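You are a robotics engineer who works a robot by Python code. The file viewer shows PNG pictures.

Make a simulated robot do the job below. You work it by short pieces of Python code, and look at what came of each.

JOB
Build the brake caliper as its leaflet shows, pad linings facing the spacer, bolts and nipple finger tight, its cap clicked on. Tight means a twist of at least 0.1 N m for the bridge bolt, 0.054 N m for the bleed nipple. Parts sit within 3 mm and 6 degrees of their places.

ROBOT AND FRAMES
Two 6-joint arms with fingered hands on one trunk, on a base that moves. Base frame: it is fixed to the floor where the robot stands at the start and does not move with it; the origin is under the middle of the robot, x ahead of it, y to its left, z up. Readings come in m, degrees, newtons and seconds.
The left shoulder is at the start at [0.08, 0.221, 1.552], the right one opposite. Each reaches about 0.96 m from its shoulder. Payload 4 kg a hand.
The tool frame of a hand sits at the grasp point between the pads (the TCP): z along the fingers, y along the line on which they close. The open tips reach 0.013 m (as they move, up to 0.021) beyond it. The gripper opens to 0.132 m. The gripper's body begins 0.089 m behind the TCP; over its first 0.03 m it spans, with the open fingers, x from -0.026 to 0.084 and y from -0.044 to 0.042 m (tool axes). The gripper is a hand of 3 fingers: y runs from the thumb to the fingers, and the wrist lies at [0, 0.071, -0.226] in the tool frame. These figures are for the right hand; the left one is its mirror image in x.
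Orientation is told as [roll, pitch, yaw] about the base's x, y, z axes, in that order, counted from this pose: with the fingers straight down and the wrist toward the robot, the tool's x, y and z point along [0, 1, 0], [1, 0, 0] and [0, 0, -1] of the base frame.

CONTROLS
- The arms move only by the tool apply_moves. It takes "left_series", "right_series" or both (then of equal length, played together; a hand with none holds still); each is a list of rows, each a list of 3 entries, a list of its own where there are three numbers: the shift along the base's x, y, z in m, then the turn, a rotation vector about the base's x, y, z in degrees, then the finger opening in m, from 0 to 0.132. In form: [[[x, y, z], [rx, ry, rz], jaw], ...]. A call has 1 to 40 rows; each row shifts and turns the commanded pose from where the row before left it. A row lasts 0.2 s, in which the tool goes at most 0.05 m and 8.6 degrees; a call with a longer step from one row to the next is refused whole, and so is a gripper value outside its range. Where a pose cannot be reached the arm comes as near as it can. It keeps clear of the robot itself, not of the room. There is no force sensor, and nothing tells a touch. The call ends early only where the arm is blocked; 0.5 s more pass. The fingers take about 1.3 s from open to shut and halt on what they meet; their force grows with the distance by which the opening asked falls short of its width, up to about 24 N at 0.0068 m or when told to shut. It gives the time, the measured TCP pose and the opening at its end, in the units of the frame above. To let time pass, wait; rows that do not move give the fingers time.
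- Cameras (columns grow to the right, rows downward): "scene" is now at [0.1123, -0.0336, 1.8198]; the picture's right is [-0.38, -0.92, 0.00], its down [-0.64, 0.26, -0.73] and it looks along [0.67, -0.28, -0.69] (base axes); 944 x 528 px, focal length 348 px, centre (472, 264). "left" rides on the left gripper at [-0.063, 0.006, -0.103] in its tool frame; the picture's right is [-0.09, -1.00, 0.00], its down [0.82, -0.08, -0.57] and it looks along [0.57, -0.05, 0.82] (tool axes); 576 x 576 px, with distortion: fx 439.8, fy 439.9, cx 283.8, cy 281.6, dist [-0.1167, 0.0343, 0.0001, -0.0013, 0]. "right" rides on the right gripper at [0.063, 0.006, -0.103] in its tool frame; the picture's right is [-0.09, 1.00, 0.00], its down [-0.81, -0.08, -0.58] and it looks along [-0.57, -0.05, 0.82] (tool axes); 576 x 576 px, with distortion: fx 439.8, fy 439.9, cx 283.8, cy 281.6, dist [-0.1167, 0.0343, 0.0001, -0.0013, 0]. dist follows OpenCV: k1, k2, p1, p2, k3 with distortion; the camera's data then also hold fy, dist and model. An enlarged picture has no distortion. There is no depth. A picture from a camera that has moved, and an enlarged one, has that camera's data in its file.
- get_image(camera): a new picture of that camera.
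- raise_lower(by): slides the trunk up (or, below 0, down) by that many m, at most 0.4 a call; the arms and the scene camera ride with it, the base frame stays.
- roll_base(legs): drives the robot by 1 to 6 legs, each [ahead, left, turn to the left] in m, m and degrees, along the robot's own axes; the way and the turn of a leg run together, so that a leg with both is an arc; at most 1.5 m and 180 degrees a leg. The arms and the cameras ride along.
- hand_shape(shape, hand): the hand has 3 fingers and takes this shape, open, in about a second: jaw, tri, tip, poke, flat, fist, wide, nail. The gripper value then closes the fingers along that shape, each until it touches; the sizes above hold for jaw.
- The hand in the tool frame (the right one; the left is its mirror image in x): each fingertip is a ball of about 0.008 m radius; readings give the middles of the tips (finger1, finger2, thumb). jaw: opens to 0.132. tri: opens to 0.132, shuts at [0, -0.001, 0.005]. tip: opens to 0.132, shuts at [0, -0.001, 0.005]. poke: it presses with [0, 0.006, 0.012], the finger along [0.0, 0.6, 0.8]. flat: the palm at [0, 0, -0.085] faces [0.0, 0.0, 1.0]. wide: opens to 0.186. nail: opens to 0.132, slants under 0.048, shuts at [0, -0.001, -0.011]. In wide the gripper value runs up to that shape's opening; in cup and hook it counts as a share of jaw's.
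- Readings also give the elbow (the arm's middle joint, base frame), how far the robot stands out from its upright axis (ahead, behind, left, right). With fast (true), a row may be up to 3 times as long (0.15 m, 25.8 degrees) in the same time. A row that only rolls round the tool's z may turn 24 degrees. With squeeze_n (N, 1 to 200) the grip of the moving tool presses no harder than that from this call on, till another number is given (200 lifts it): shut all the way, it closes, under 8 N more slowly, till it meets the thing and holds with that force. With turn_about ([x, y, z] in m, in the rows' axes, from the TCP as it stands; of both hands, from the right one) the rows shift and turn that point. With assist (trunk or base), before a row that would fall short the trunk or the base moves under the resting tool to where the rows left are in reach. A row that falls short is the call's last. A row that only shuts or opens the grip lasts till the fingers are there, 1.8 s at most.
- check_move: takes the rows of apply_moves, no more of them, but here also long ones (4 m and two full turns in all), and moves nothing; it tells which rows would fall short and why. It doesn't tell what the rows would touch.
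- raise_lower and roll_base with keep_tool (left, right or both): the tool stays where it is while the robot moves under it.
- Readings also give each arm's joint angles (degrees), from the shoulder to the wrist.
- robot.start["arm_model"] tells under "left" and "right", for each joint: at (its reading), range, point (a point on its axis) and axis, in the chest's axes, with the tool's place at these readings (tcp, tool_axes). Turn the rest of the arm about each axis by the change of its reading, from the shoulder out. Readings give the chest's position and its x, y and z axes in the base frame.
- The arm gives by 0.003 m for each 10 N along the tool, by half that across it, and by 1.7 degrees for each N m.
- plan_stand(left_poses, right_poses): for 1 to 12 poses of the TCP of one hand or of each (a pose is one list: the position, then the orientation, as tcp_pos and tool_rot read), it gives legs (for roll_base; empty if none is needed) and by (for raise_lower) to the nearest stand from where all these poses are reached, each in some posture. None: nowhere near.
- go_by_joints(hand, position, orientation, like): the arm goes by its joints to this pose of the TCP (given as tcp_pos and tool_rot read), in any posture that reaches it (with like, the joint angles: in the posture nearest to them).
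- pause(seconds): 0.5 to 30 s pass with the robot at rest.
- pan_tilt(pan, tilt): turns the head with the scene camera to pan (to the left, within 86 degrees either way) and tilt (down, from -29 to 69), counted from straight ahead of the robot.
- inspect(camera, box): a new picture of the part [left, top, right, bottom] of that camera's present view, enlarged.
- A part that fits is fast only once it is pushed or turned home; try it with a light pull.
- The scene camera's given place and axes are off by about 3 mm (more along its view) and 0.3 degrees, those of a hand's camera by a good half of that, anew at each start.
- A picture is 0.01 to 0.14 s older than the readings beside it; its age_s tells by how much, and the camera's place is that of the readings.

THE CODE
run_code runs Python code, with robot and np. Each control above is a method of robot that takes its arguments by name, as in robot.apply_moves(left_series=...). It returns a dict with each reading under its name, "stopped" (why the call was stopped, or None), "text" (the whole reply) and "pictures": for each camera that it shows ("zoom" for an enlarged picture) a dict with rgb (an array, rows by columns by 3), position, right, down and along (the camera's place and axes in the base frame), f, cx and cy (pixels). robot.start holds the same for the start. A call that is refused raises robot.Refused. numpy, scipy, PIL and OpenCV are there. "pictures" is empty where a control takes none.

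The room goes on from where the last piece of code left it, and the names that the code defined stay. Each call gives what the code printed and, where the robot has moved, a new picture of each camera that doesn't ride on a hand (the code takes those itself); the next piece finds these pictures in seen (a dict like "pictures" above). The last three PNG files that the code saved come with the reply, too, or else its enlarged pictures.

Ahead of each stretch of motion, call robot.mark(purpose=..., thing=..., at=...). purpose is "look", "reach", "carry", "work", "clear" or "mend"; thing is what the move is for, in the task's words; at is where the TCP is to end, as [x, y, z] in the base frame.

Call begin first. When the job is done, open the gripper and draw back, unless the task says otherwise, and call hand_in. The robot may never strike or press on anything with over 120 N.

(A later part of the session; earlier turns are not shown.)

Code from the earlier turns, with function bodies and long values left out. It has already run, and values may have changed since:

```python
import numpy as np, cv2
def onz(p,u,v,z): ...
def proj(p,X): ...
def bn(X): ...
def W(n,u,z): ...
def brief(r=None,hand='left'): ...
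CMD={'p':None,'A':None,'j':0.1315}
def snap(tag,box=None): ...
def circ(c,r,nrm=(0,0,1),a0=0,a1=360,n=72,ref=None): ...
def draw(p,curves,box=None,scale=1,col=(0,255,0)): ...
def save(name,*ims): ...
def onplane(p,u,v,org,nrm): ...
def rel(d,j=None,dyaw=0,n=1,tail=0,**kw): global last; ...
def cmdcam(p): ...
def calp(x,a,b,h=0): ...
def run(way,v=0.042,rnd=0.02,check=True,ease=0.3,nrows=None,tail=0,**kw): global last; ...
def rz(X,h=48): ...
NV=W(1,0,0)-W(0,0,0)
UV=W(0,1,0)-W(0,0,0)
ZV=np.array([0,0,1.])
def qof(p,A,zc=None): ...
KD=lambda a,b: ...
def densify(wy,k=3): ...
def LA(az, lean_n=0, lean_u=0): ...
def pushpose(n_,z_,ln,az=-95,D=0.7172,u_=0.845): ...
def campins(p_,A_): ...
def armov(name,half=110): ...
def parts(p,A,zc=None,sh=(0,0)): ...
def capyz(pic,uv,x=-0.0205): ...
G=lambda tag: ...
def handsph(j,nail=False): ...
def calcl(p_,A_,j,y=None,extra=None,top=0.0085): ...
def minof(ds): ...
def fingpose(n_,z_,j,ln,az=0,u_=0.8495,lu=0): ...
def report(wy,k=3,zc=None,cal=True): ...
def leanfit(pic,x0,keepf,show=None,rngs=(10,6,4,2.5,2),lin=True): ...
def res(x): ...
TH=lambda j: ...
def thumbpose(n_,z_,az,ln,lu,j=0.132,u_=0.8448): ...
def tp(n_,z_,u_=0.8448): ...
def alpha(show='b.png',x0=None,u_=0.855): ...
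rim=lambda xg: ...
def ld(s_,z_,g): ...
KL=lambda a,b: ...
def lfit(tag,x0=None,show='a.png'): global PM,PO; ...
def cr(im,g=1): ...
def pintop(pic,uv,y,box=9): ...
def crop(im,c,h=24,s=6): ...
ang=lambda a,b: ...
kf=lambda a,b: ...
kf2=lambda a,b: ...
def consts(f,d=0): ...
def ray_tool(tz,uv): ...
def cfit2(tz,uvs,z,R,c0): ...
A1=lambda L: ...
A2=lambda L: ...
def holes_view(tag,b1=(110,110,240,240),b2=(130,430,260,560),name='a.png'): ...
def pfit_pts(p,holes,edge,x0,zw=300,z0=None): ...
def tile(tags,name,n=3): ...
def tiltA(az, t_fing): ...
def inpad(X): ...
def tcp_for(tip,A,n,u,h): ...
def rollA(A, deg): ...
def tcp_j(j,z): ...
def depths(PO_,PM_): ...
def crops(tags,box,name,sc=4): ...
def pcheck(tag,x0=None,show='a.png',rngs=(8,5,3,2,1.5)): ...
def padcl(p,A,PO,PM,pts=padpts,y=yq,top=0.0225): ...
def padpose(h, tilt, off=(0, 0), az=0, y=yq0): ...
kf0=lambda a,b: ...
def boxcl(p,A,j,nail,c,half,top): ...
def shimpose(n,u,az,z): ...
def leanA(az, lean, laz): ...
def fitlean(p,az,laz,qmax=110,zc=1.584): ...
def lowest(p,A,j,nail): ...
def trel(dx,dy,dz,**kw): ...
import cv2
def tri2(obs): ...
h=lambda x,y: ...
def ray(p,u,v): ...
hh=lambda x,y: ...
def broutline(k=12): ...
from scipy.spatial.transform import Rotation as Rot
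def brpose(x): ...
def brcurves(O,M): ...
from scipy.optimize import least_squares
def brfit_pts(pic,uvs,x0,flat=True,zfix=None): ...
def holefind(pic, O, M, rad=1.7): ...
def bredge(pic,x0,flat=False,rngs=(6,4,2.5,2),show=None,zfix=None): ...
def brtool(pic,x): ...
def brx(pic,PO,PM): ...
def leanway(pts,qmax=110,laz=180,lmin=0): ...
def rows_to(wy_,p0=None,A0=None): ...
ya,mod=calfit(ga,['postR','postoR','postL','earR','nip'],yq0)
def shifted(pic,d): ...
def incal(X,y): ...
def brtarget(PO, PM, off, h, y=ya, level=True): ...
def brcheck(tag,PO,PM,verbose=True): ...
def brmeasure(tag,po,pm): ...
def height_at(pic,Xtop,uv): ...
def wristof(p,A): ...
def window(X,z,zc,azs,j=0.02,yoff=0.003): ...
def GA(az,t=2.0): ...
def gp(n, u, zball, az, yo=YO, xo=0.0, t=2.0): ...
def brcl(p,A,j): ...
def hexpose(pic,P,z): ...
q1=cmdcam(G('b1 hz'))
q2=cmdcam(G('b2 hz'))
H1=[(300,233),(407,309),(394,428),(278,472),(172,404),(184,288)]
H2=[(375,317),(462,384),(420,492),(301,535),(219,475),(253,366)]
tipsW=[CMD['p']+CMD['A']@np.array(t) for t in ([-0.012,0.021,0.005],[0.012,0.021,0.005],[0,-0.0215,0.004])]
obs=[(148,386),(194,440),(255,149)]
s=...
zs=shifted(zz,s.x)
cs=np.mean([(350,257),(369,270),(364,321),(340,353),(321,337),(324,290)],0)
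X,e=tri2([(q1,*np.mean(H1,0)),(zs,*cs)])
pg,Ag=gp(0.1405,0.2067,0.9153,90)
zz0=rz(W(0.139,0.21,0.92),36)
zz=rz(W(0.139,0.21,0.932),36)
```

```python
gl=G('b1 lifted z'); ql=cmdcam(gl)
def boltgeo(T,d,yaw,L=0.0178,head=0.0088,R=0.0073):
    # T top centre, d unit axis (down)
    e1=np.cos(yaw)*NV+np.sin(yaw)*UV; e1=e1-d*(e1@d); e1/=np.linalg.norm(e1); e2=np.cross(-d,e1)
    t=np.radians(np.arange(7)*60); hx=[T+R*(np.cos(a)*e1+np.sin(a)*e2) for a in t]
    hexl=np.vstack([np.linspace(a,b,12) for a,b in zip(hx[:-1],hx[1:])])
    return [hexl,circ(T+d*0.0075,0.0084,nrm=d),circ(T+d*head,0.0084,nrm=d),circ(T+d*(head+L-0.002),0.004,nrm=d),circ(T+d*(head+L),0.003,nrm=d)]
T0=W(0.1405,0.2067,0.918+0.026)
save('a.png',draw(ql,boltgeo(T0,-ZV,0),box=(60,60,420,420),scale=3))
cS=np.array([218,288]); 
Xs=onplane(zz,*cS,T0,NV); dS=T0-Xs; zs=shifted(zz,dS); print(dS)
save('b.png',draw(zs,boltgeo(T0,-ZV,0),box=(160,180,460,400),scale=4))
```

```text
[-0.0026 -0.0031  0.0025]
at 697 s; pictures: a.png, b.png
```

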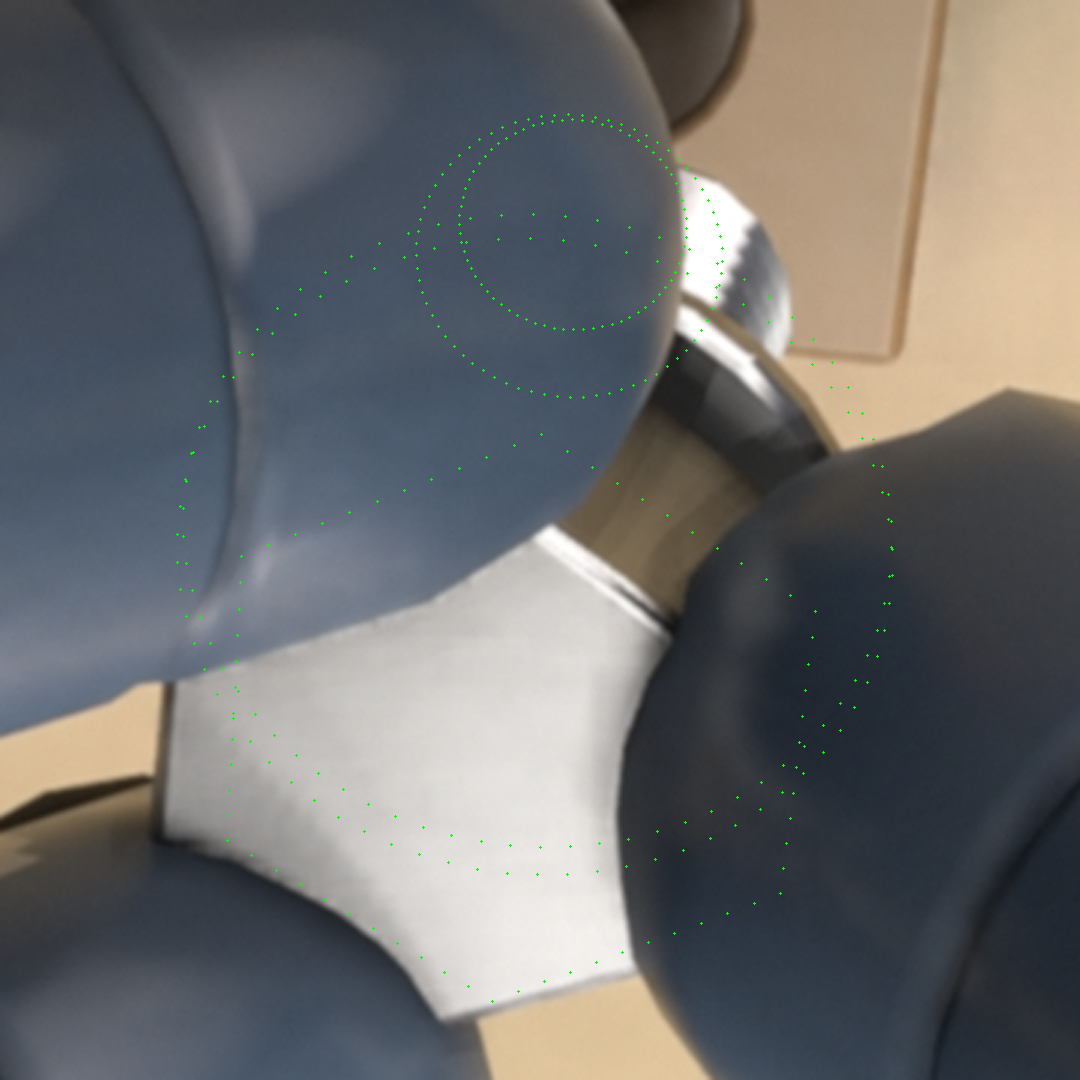

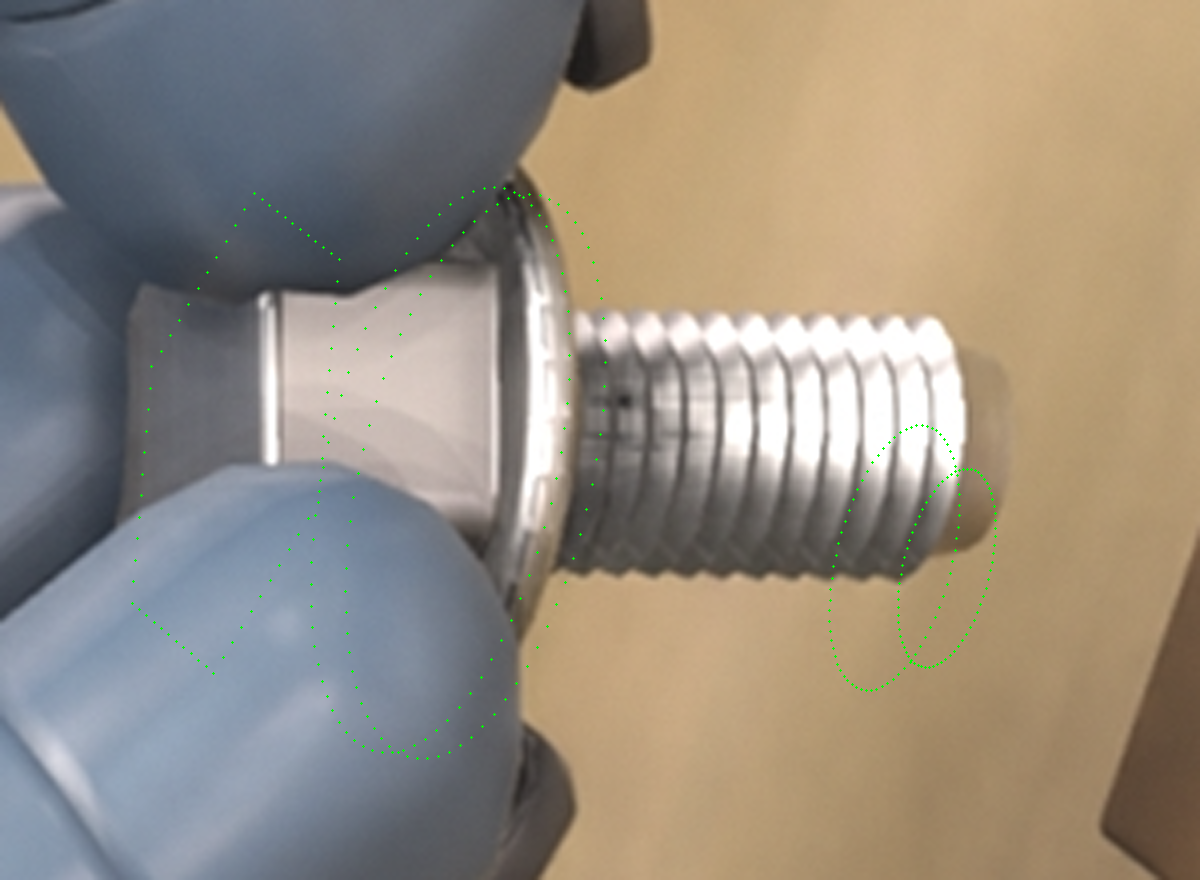

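```python
def dcurve(pic,curve,uv):
    P=np.array([proj(pic,X) for X in curve]); a=P[:-1]; b=P[1:]; ab=b-a; t=np.clip(((np.array(uv)-a)*ab).sum(1)/np.maximum((ab*ab).sum(1),1e-9),0,1)
    D=np.array(uv)-(a+t[:,None]*ab); i=np.argmin((D*D).sum(1)); return np.sign(ab[i,0]*D[i,1]-ab[i,1]*D[i,0])*np.linalg.norm(D[i])
def daxis(pic,T,d,uv):
    o,r_=ray(pic,*uv); c=np.cross(r_,d); return (T-o)@c/np.linalg.norm(c)
def unp(x): 
    d=x[3]*NV+x[4]*UV-ZV; return W(*x[:3]),d/np.linalg.norm(d)
c3=lambda x,y:(60+x/3,60+y/3); c4=lambda x,y:(160+x/4,180+y/4)
def fres(x):
    T,d=unp(x); g=boltgeo(T,d,x[5],L=x[8],R=0.00735); zs=shifted(zz,dS+x[6]*UV+x[7]*ZV); e=[]
    for q in [(165,700),(161,820),(550,530),(665,622),(460,1018),(625,974)]: e.append(dcurve(ql,g[0],c3(*q)))
    for q in [(690,297),(770,360),(830,440)]: e.append(dcurve(ql,g[2],c3(*q)))
    for q in [(690,172),(745,207),(788,290)]: e.append(dcurve(ql,g[3],c3(*q)))
    for q in [(580,313),(930,318)]: e.append((abs(daxis(zs,T,d,c4(*q)))-0.004)*8000*2)
    for q in [(560,571),(900,581)]: e.append((abs(daxis(zs,T,d,c4(*q)))-0.004)*8000*2)
    for q in [(268,320),(270,440),(128,340),(122,500)]: e.append(dcurve(zs,g[0],c4(*q)))
    for q in [(545,220),(578,400),(555,565)]: e.append(dcurve(zs,g[2],c4(*q)))
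    for q in [(1013,420),(990,520)]: e.append(dcurve(zs,g[4],c4(*q)))
    for q in [(965,400),(950,510)]: e.append(dcurve(zs,g[3],c4(*q)))
    e.append((x[2]-0.944)*1000)
    return e
s=least_squares(fres,[0.1395,0.2082,0.944,-0.05,-0.13,0,0,0,0.018],x_scale=[.001]*3+[.05]*3+[.001]*3); xB=s.x; print(np.round(xB,4),np.round(s.fun,1))
T,d=unp(xB); print('tilt',np.degrees(np.arctan(xB[3:5])))
BT=CMD['A'].T@(T-CMD['p']); Bd=CMD['A'].T@d; print('tool top',BT,'axis',Bd,'tip',BT+Bd*(0.0088+xB[8]))
save('a.png',draw(ql,boltgeo(T,d,xB[5],L=xB[8]),box=(60,60,420,420),scale=2),draw(shifted(zz,dS+xB[6]*UV+xB[7]*ZV),boltgeo(T,d,xB[5],L=xB[8]),box=(160,170,460,410),scale=3))
```

```text
[ 0.1398  0.2082  0.9446 -0.0084 -0.1446 -0.0268  0.0014 -0.0007  0.0182] [ 0.4 -1.3 -2.  -3.1 -0.7 -0.  -2.9 -2.2 -1.4  0.8  0.7  1.2 -3.1 -2.  -3.7 -1.5 -3.7 -3.4  1.1  0.5 -0.6 -3.4 -3.3 -1.5 -0.5 -0.1  0.5  0.6]
tilt [-0.4793 -8.2288]
tool top [0.0007 0.0048 0.0012] axis [ 0.0083 -0.1776  0.9841] tip [ 0.0009 -0.      0.0278]
at 697 s; pictures: a.png
```

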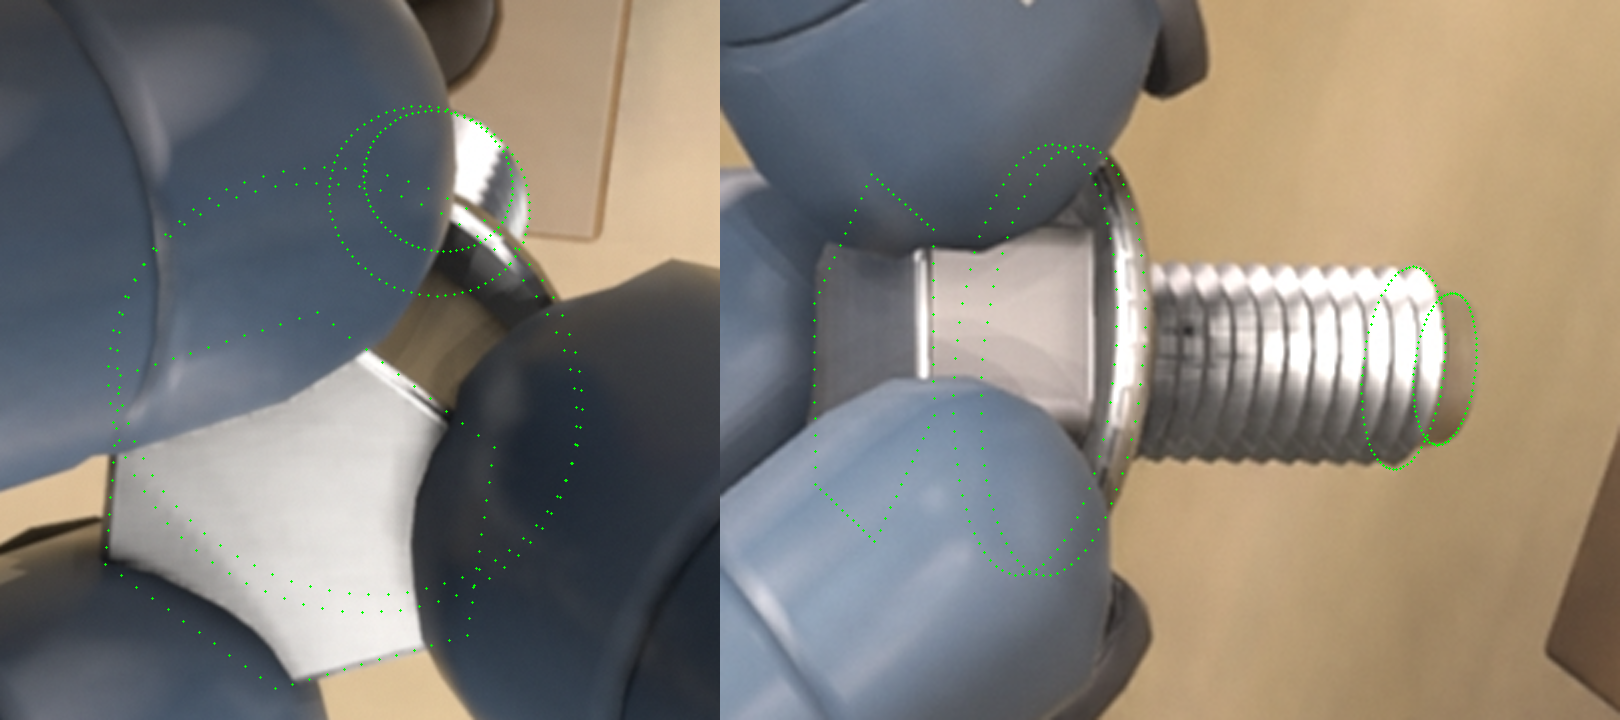

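```python
def upright(az,d_tool):
    # tool orientation with y-azimuth az such that d_tool points straight down
    A=LA(az); v=A@d_tool; ax=np.cross(v,-ZV); s=np.linalg.norm(ax)
    return A if s<1e-9 else Rot.from_rotvec(ax/s*np.arctan2(s,v@-ZV)).as_matrix()@A
BL=0.027
def boltpose(X,az,BT_=None,Bd_=None,L=None):
    BT_=BT if BT_ is None else BT_; Bd_=Bd if Bd_ is None else Bd_; L=BL if L is None else L
    A=upright(az,Bd_); return X-A@(BT_+Bd_*L),A
y90b=np.array([0.352,0.8196,0.9333,-0.004]); ymid=np.array([0.3530,0.8192,0.9334,-0.0045])
ph,Ah=boltpose(calp(ymid,0.0390,-0.0378,0.045+0.010),188)
wy=[(W(0.147,0.225,0.965),upright(92,Bd),0),(W(0.19,0.32,0.995),upright(100,Bd),0),(W(0.28,0.48,1.02),upright(125,Bd),0),(W(0.36,0.63,1.03),upright(155,Bd),0),(W(0.388,0.73,1.026),upright(178,Bd),0),(ph,Ah,0)]
report([(CMD['p'],CMD['A'],0.004)]+[(p,A,0.004) for p,A,_ in wy],k=3,zc=1.583)
print([int(qof(p,A,1.583)[6]) for p,A,_ in wy])
for az in [188,170,150,120,90,68]:
    p,A=boltpose(calp(ymid,0.0390,-0.0378,0.033),az); q=qof(p,A,1.583); pr=parts(p,A,1.583); cl=calcl(p,A,0.004)
    print(az,None if q is None else np.round(q[[3,5,6]]),{k:round(float(v),3) for k,v in pr.items()},round(wristof(p,A)[0],3),round(cl['wall'],3))
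```

```text
q6 [63, 63, 63, 66, 68, 71, 74, 76, 79, 80, 82, 83, 82, 80, 78, 76, 73, 70, 69, 67, 65]
D [557, 557, 557, 553, 549, 546, 530, 515, 503, 496, 496, 503, 517, 536, 560, 573, 588, 604, 614, 623, 633]
fore [266, 266, 266, 267, 268, 268, 263, 255, 244, 215, 180, 146, 115, 88, 67, 56, 49, 45, 44, 45, 46]
{'house': 0.0712, 'stack': 0.0652, 'pins': 0.031, 'posts': 0.0384, 'boss': 0.1054, 'ears': 0.0819, 'base': 0.1004, 'rib': 0.1547, 'board': -0.0701, 'wall': 0.0382}
[137, 132, 132, 142, 155, 160]
188 [ 65. -62. 160.] {'fore': 0.038, 'wr': 0.137, 'hand': 0.149, 'q6': 62.062, 'D': 0.645} 0.367 0.038
170 [ 64. -66. 139.] {'fore': 0.039, 'wr': 0.136, 'hand': 0.148, 'q6': 66.315, 'D': 0.648} 0.367 0.038
150 [ 62. -74. 119.] {'fore': 0.042, 'wr': 0.138, 'hand': 0.15, 'q6': 73.549, 'D': 0.653} 0.37 0.038
120 [ 58. -87.  91.] {'fore': 0.047, 'wr': 0.145, 'hand': 0.156, 'q6': 86.751, 'D': 0.663} 0.378 0.023
90 [  54. -100.   64.] {'fore': 0.054, 'wr': 0.156, 'hand': 0.155, 'q6': 99.641, 'D': 0.673} 0.391 0.023
68 [  51. -107.   43.] {'fore': 0.06, 'wr': 0.165, 'hand': 0.145, 'q6': 107.223, 'D': 0.68} 0.4 0.035
at 697 s; pictures: none, as the robot has not moved
```

```python
run(wy,v=0.027,tail=2)
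snap('b1 cal hov'); snap('b1 cal z',(218,170,358,310))
zz=rz(calp(ymid,0.0388,-0.0378,0.06),24)
rr=robot.get_image(camera='right')['pictures']['right']
save('a.png',G('b1 cal hov')['rgb'],G('b1 cal z')['rgb']); save('b.png',zz['rgb'],rr['rgb'])
```

```text
t 706.1 stopped None | tcp [0.3962 0.7809 1.0172] rot [-0.7, -10.5, 147.0] open 0.004 tips [[-0.0125, 0.0075, 0.0039], [0.0118, 0.0091, 0.004], [-0.0002, -0.0094, 0.0038]] q [86.1, 25.2, 0.0, 69.8, 9.2, -66.8, 159.8] chest z 1.5837 {}
   err mm (n,u,z) [-0.4 -1.6  1.4] rows 37
at 706 s; pictures: scene, a.png, b.png
```

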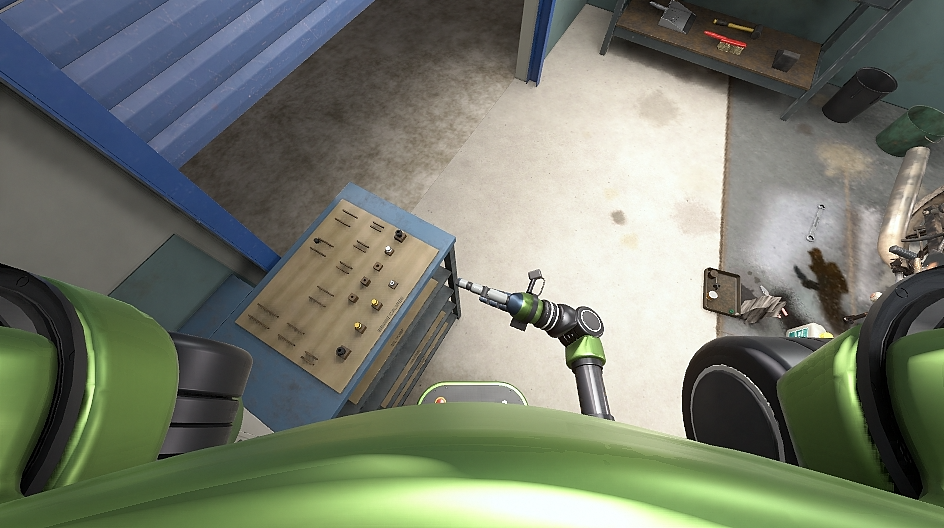

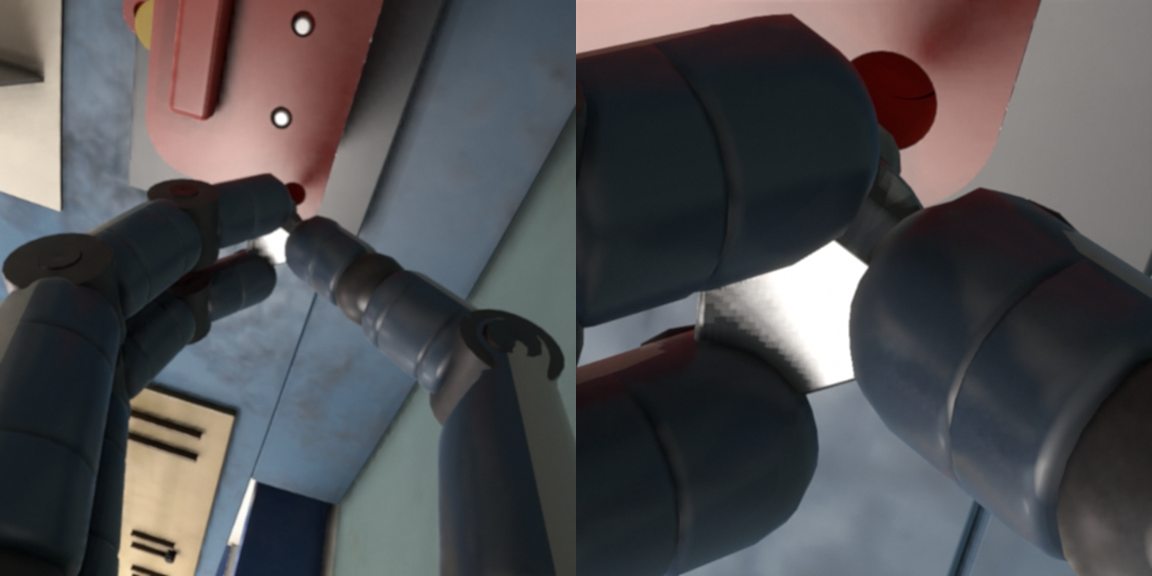

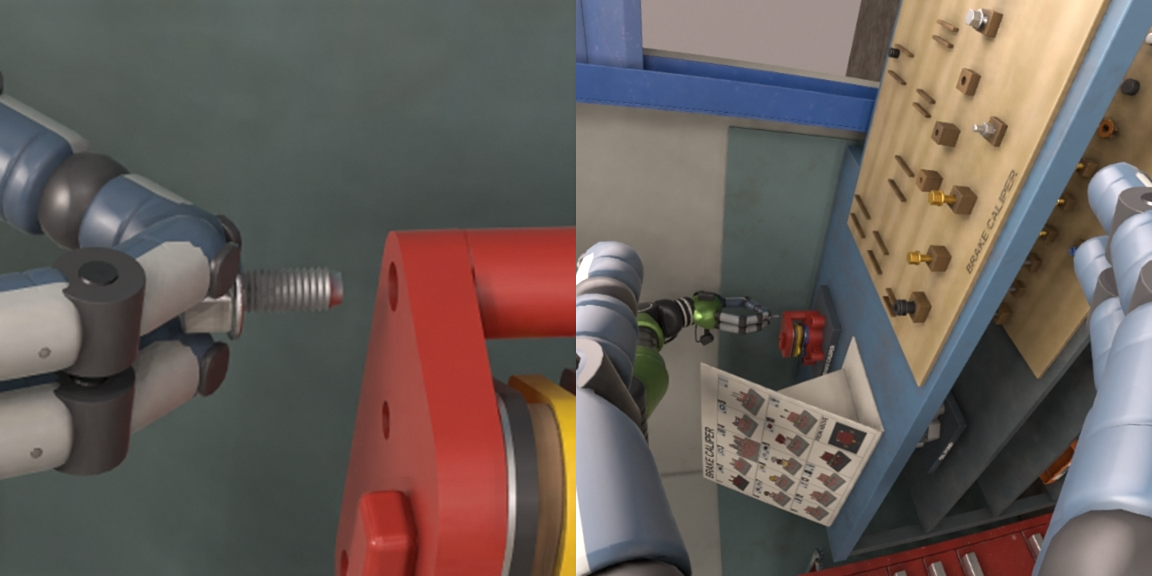

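```python
gz=G('b1 cal z'); qz=cmdcam(gz)
T=CMD['p']+CMD['A']@BT; d=CMD['A']@Bd; tip=T+d*BL
for gap in [0.008,0.0094,0.011]:
    Xh=onz(qz,313.5,100,tip[2]-gap); print(gap,'hole-tip',np.round(bn(Xh)-bn(tip),4))
Xh=onz(qz,313.5,100,tip[2]-0.0094)
save('a.png',draw(qz,boltgeo(T,d,np.radians(98)+xB[5],L=0.0182)+[circ(Xh,0.0043)],box=(60,20,420,420),scale=2))
s=least_squares(lambda t:proj(shifted(zz,t[0]*(NV*0.75-UV*0.66)+t[1]*ZV),Xh)-np.array([393,286]),[0,0],x_scale=0.001); zs=shifted(zz,s.x[0]*(NV*0.75-UV*0.66)+s.x[1]*ZV)
save('b.png',draw(zs,boltgeo(T,d,np.radians(98)+xB[5],L=0.0182)+[circ(Xh,0.0043)],box=(170,220,430,360),scale=4))
gf=cmdcam(G('b1 cal hov'))
print('inner holes',[np.round(bn(onz(gf,*q,tip[2]-0.0094))-bn(Xh),4) for q in [(281.5,117.5),(302.5,24.5)]])
```

```text
0.008 hole-tip [ 0.0008  0.0019 -0.008 ]
0.0094 hole-tip [ 0.0007  0.0013 -0.0094]
0.011 hole-tip [ 0.0006  0.0006 -0.011 ]
inner holes [array([-0.01  ,  0.0237,  0.    ]), array([-0.0099,  0.051 ,  0.    ])]
at 706 s; pictures: a.png, b.png
```

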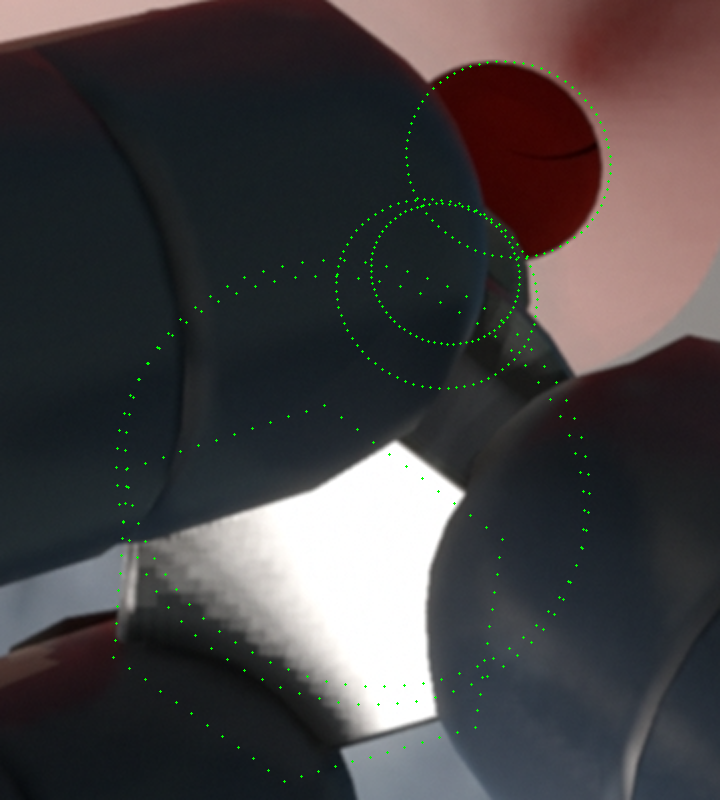

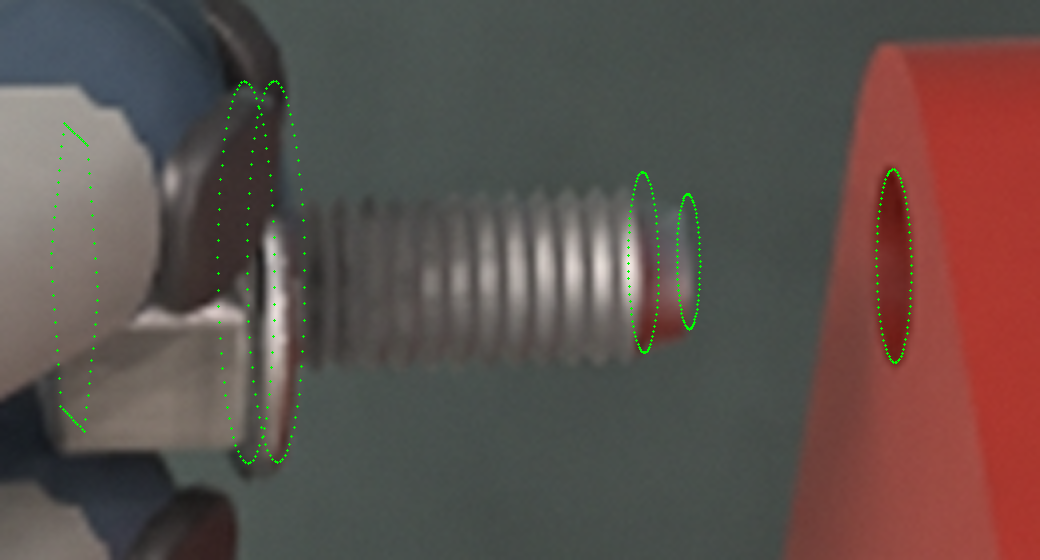

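```python
rel([0.0009,0.0007,-0.0085],n=3,tail=1)
snap('b1 in0 z',(218,170,358,310))
zz=rz(calp(ymid,0.0388,-0.0378,0.052),16)
save('a.png',np.clip(G('b1 in0 z')['rgb']*1.5,0,255).astype(np.uint8),zz['rgb'])
```

```text
t 707.0 stopped None | tcp [0.3958 0.7827 1.0091] rot [-0.7, -10.5, 147.1] open 0.004 tips [[-0.0125, 0.0075, 0.0039], [0.0118, 0.0091, 0.004], [-0.0002, -0.0094, 0.0038]] q [86.2, 25.4, 0.0, 68.1, 9.3, -65.3, 159.4] chest z 1.5837 {}
   err mm [-1.7 -0.5  1.8]
at 707 s; pictures: scene, a.png
```

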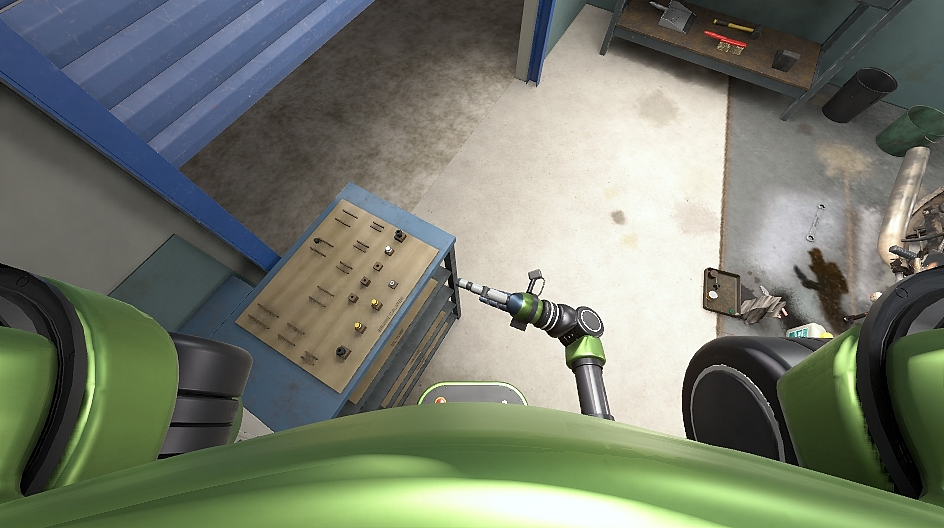

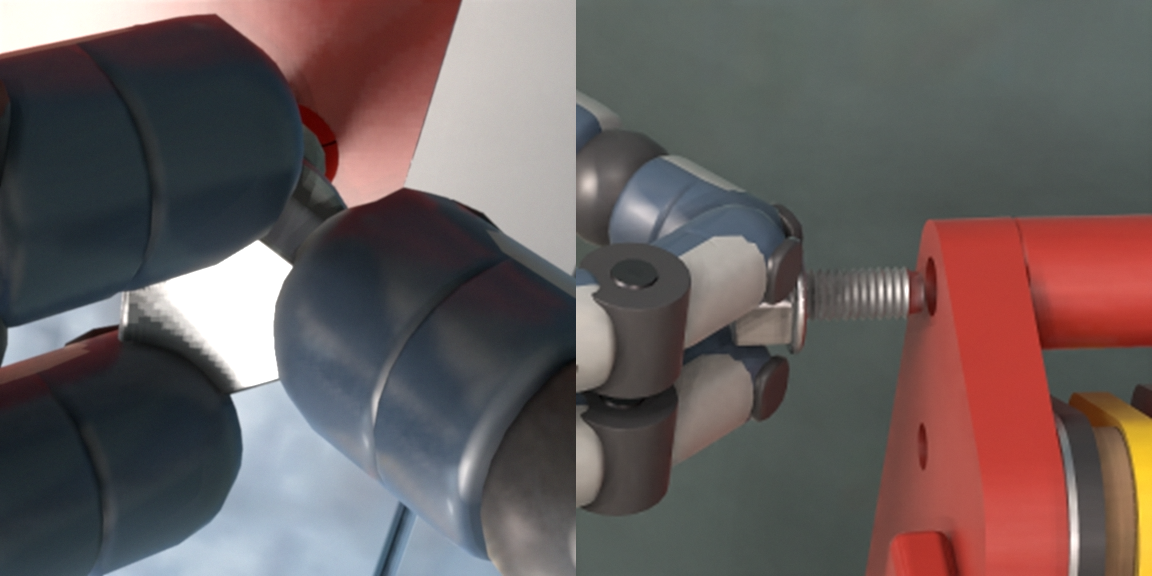

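```python
qz=cmdcam(G('b1 in0 z'))
T=CMD['p']+CMD['A']@BT; d=CMD['A']@Bd; tip=T+d*BL
im=cv2.resize(np.clip(G('b1 in0 z')['rgb']*2.0,0,255).astype(np.uint8)[80:240,250:380],None,fx=6,fy=6,interpolation=cv2.INTER_CUBIC)
im2=cv2.resize(zz['rgb'][230:350,260:400],None,fx=8,fy=8,interpolation=cv2.INTER_CUBIC)
save('a.png',im,im2)
def fitcirc(pic,pts,z,R,c0):
    P=np.array([bn(onz(pic,*q,z))[:2] for q in pts]); s=least_squares(lambda c:np.linalg.norm(P-c,axis=1)-R,bn(c0)[:2],x_scale=0.001); return s.x
ch=fitcirc(qz,[(305,105),(329,124),(339,155),(333,181)],tip[2]-0.0012,0.0042,tip)
cb=fitcirc(qz,[(305,125),(319,140),(325,162)],tip[2]+0.002,0.0039,tip)
print(ch-cb,cb-bn(tip)[:2])
```

```text
[ 0.0005 -0.0005] [-0.0001  0.0006]
at 707 s; pictures: a.png
```

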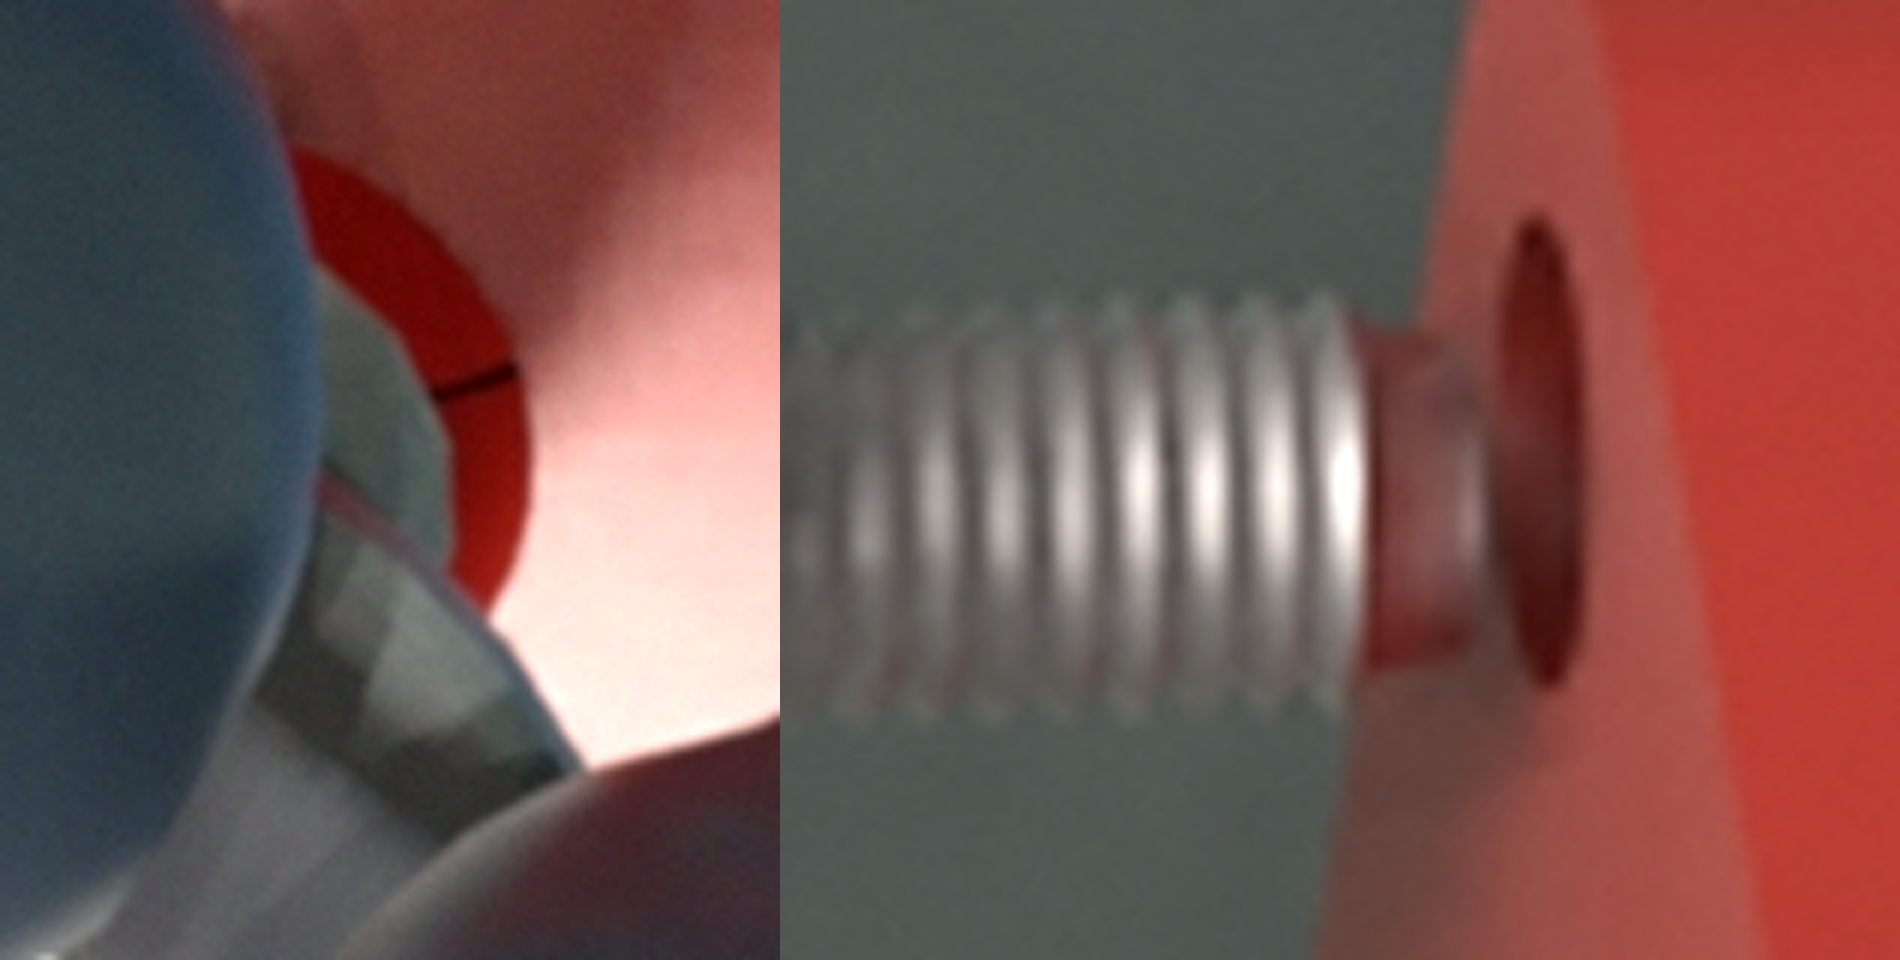

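```python
seq_rows=rows_to([(CMD['p']+0.0006*NV-0.0006*UV-0.001*ZV,CMD['A'],0),(CMD['p']+0.0006*NV-0.0006*UV-0.0035*ZV,CMD['A'],0),(CMD['p']+0.0006*NV-0.0006*UV-0.006*ZV,CMD['A'],0),(CMD['p']+0.0006*NV-0.0006*UV-0.008*ZV,CMD['A'],0),(CMD['p']+0.0006*NV-0.0006*UV-0.008*ZV,CMD['A'],0)])
last=robot.apply_moves(left_series=seq_rows); CMD['p']=CMD['p']+0.0006*NV-0.0006*UV-0.008*ZV; brief()
snap('b1 in1 z',(218,170,358,310))
zz=rz(calp(ymid,0.0388,-0.0378,0.052),16)
save('a.png',np.clip(G('b1 in1 z')['rgb']*1.5,0,255).astype(np.uint8),zz['rgb'])
```

```text
t 708.1 stopped None | tcp [0.3975 0.7826 1.0013] rot [-0.9, -10.5, 147.1] open 0.004 tips [[-0.0125, 0.0075, 0.0039], [0.0118, 0.0091, 0.004], [-0.0002, -0.0094, 0.0038]] q [86.1, 25.6, 0.0, 66.5, 9.3, -63.9, 159.3] chest z 1.5837 {}
at 708 s; pictures: scene, a.png
```

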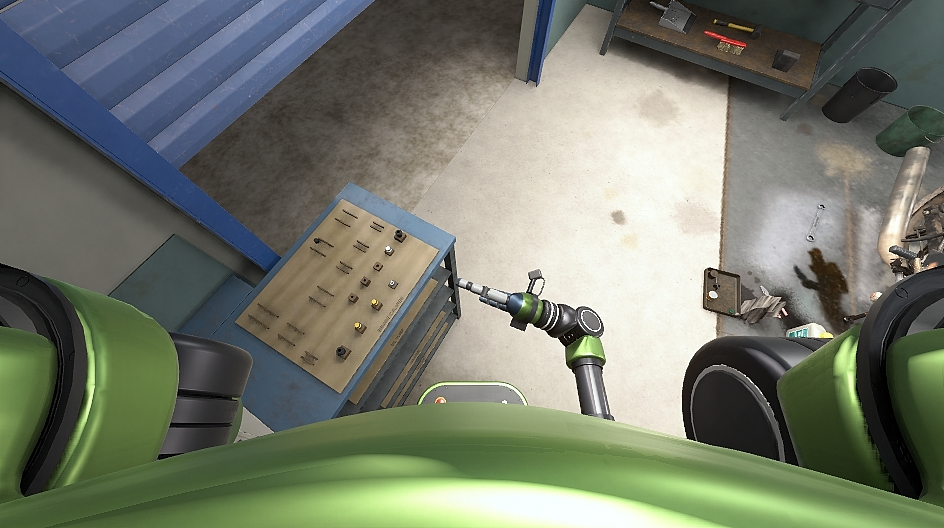

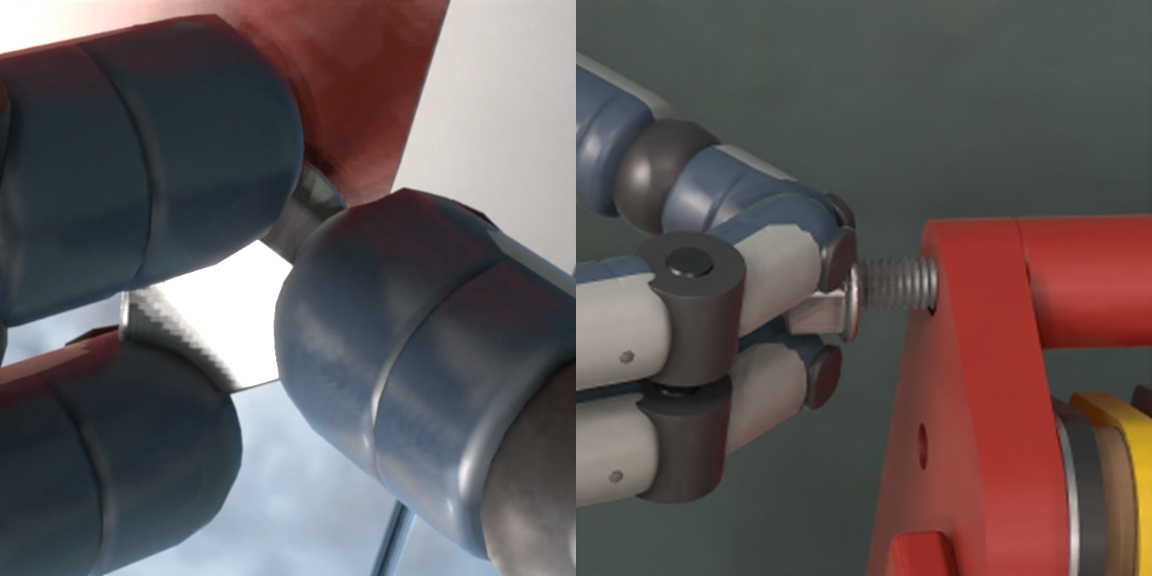

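```python
T=CMD['p']+CMD['A']@BT; d=CMD['A']@Bd
LAT=NV*0.75-UV*0.66
def regside(pic,X,uv):
    s=least_squares(lambda t:proj(shifted(pic,t[0]*LAT+t[1]*ZV),X)-np.array(uv),[0,0],x_scale=0.001); return shifted(pic,s.x[0]*LAT+s.x[1]*ZV)
zs=regside(zz,T+d*0.0088,(854-576,285))
def ballcurves(pic,tips=None):
    out=[]
    for t in (last['left_fingertips'] if tips is None else tips):
        c=CMD['p']+CMD['A']@np.array(t); v=c-pic['position']; out.append(circ(c,0.008,nrm=v/np.linalg.norm(v)))
    return out
save('a.png',draw(zs,boltgeo(T,d,np.radians(98),L=0.0182)+ballcurves(zs),box=(60,140,400,440),scale=3))
```

```text
at 708 s; pictures: a.png
```

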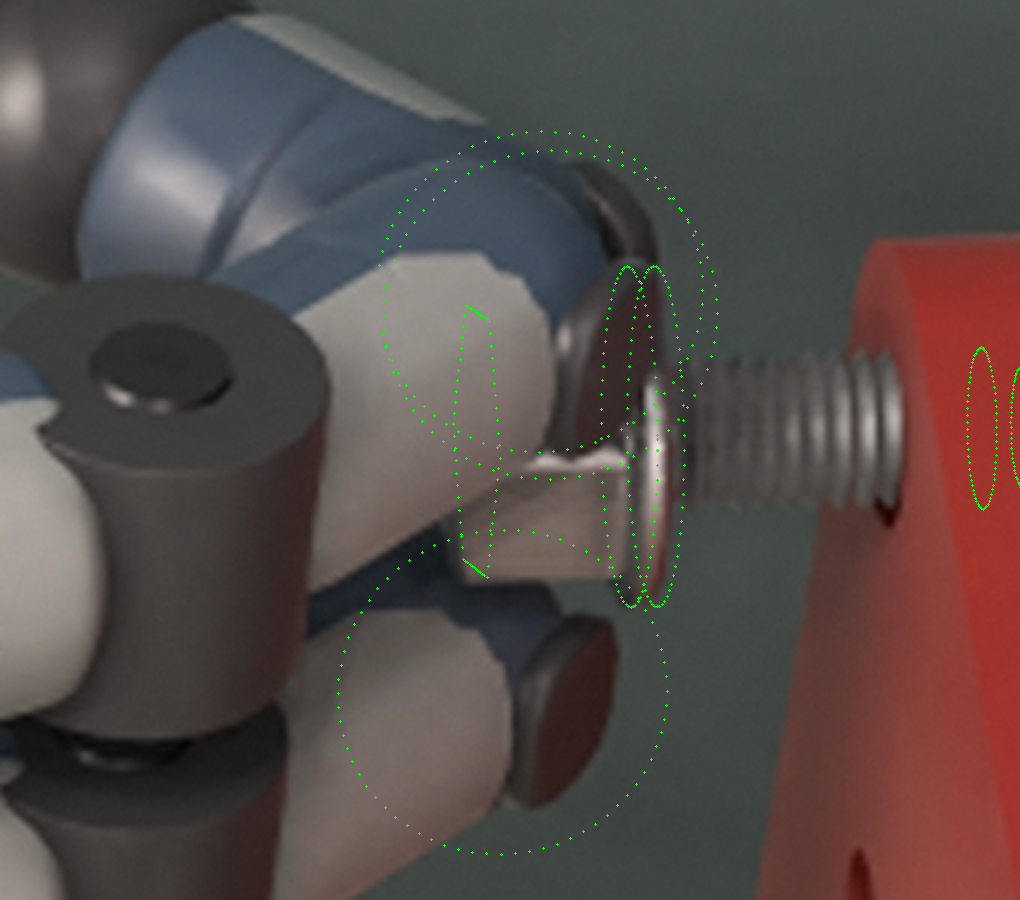

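```python
rel([0,0,-0.007],n=4,tail=1)
snap('b1 in2 z',(218,170,358,310))
zz=rz(calp(ymid,0.0388,-0.0378,0.052),16)
save('a.png',np.clip(G('b1 in2 z')['rgb']*1.5,0,255).astype(np.uint8),zz['rgb'])
```

```text
t 709.2 stopped None | tcp [0.3972 0.7823 0.9929] rot [-0.9, -10.5, 147.1] open 0.004 tips [[-0.0122, 0.0062, 0.0045], [0.0118, 0.0091, 0.004], [-0.0002, -0.0094, 0.0038]] q [86.1, 25.8, 0.0, 65.1, 9.4, -62.7, 159.1] chest z 1.5829 {}
   err mm [-0.9 -0.3  0.6]
at 709 s; pictures: scene, a.png
```

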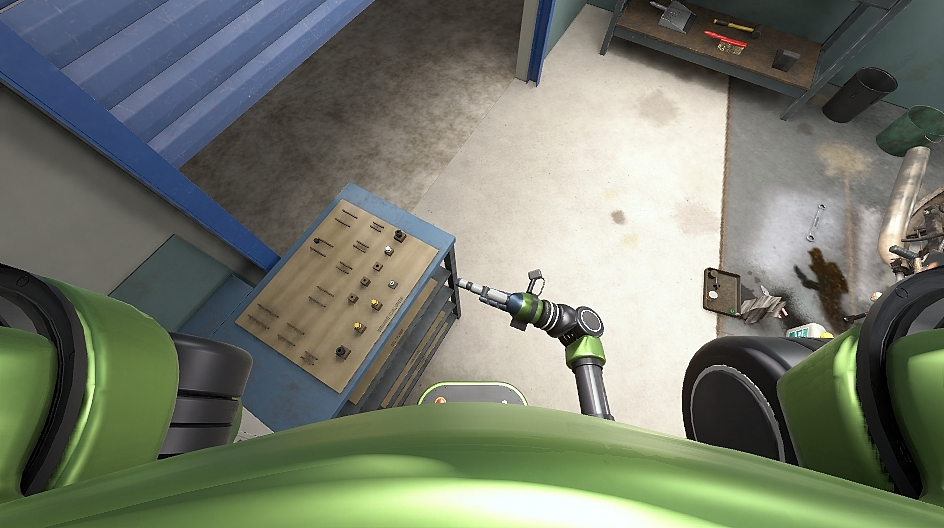

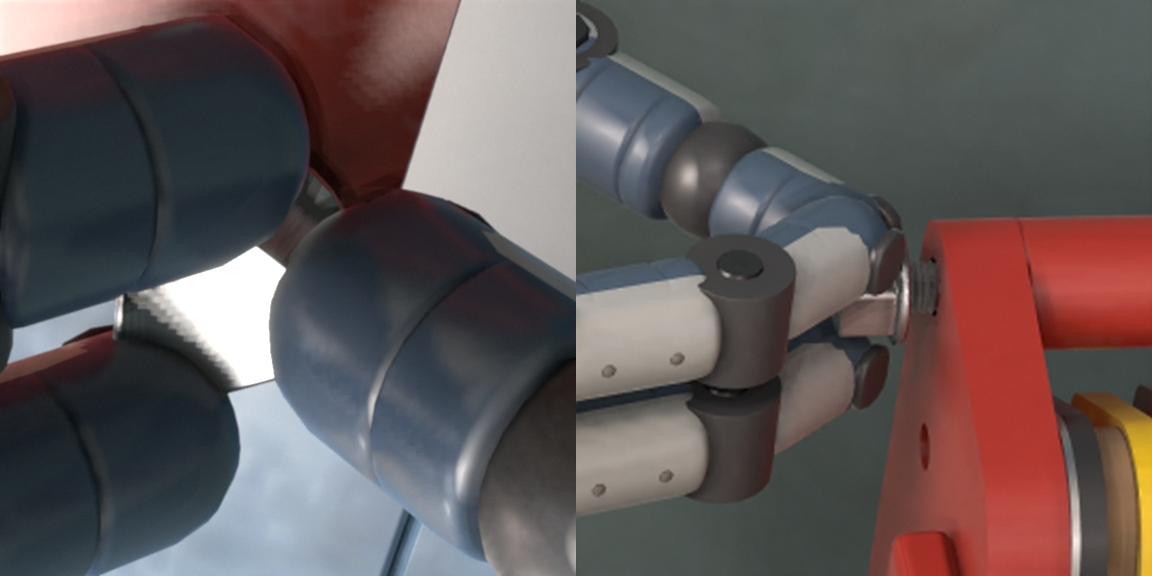

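```python
rel([-0.0002,0,-0.002],n=2,tail=1)
snap('b1 in3 z',(218,170,358,310))
zz=rz(calp(ymid,0.0388,-0.0378,0.052),16)
save('a.png',np.clip(G('b1 in3 z')['rgb']*1.5,0,255).astype(np.uint8),zz['rgb'])
save('b.png',cv2.resize(zz['rgb'][190:370,230:400],None,fx=6,fy=6,interpolation=cv2.INTER_CUBIC))
```

```text
t 709.9 stopped None | tcp [0.3972 0.7824 0.9926] rot [-0.9, -10.4, 147.2] open 0.004 tips [[-0.0122, 0.0062, 0.0045], [0.0118, 0.0091, 0.004], [-0.0002, -0.0094, 0.0038]] q [86.1, 25.8, 0.0, 64.9, 9.5, -62.5, 159.1] chest z 1.5835 {}
   err mm [-0.7 -0.3  2.3]
at 710 s; pictures: scene, a.png, b.png
```

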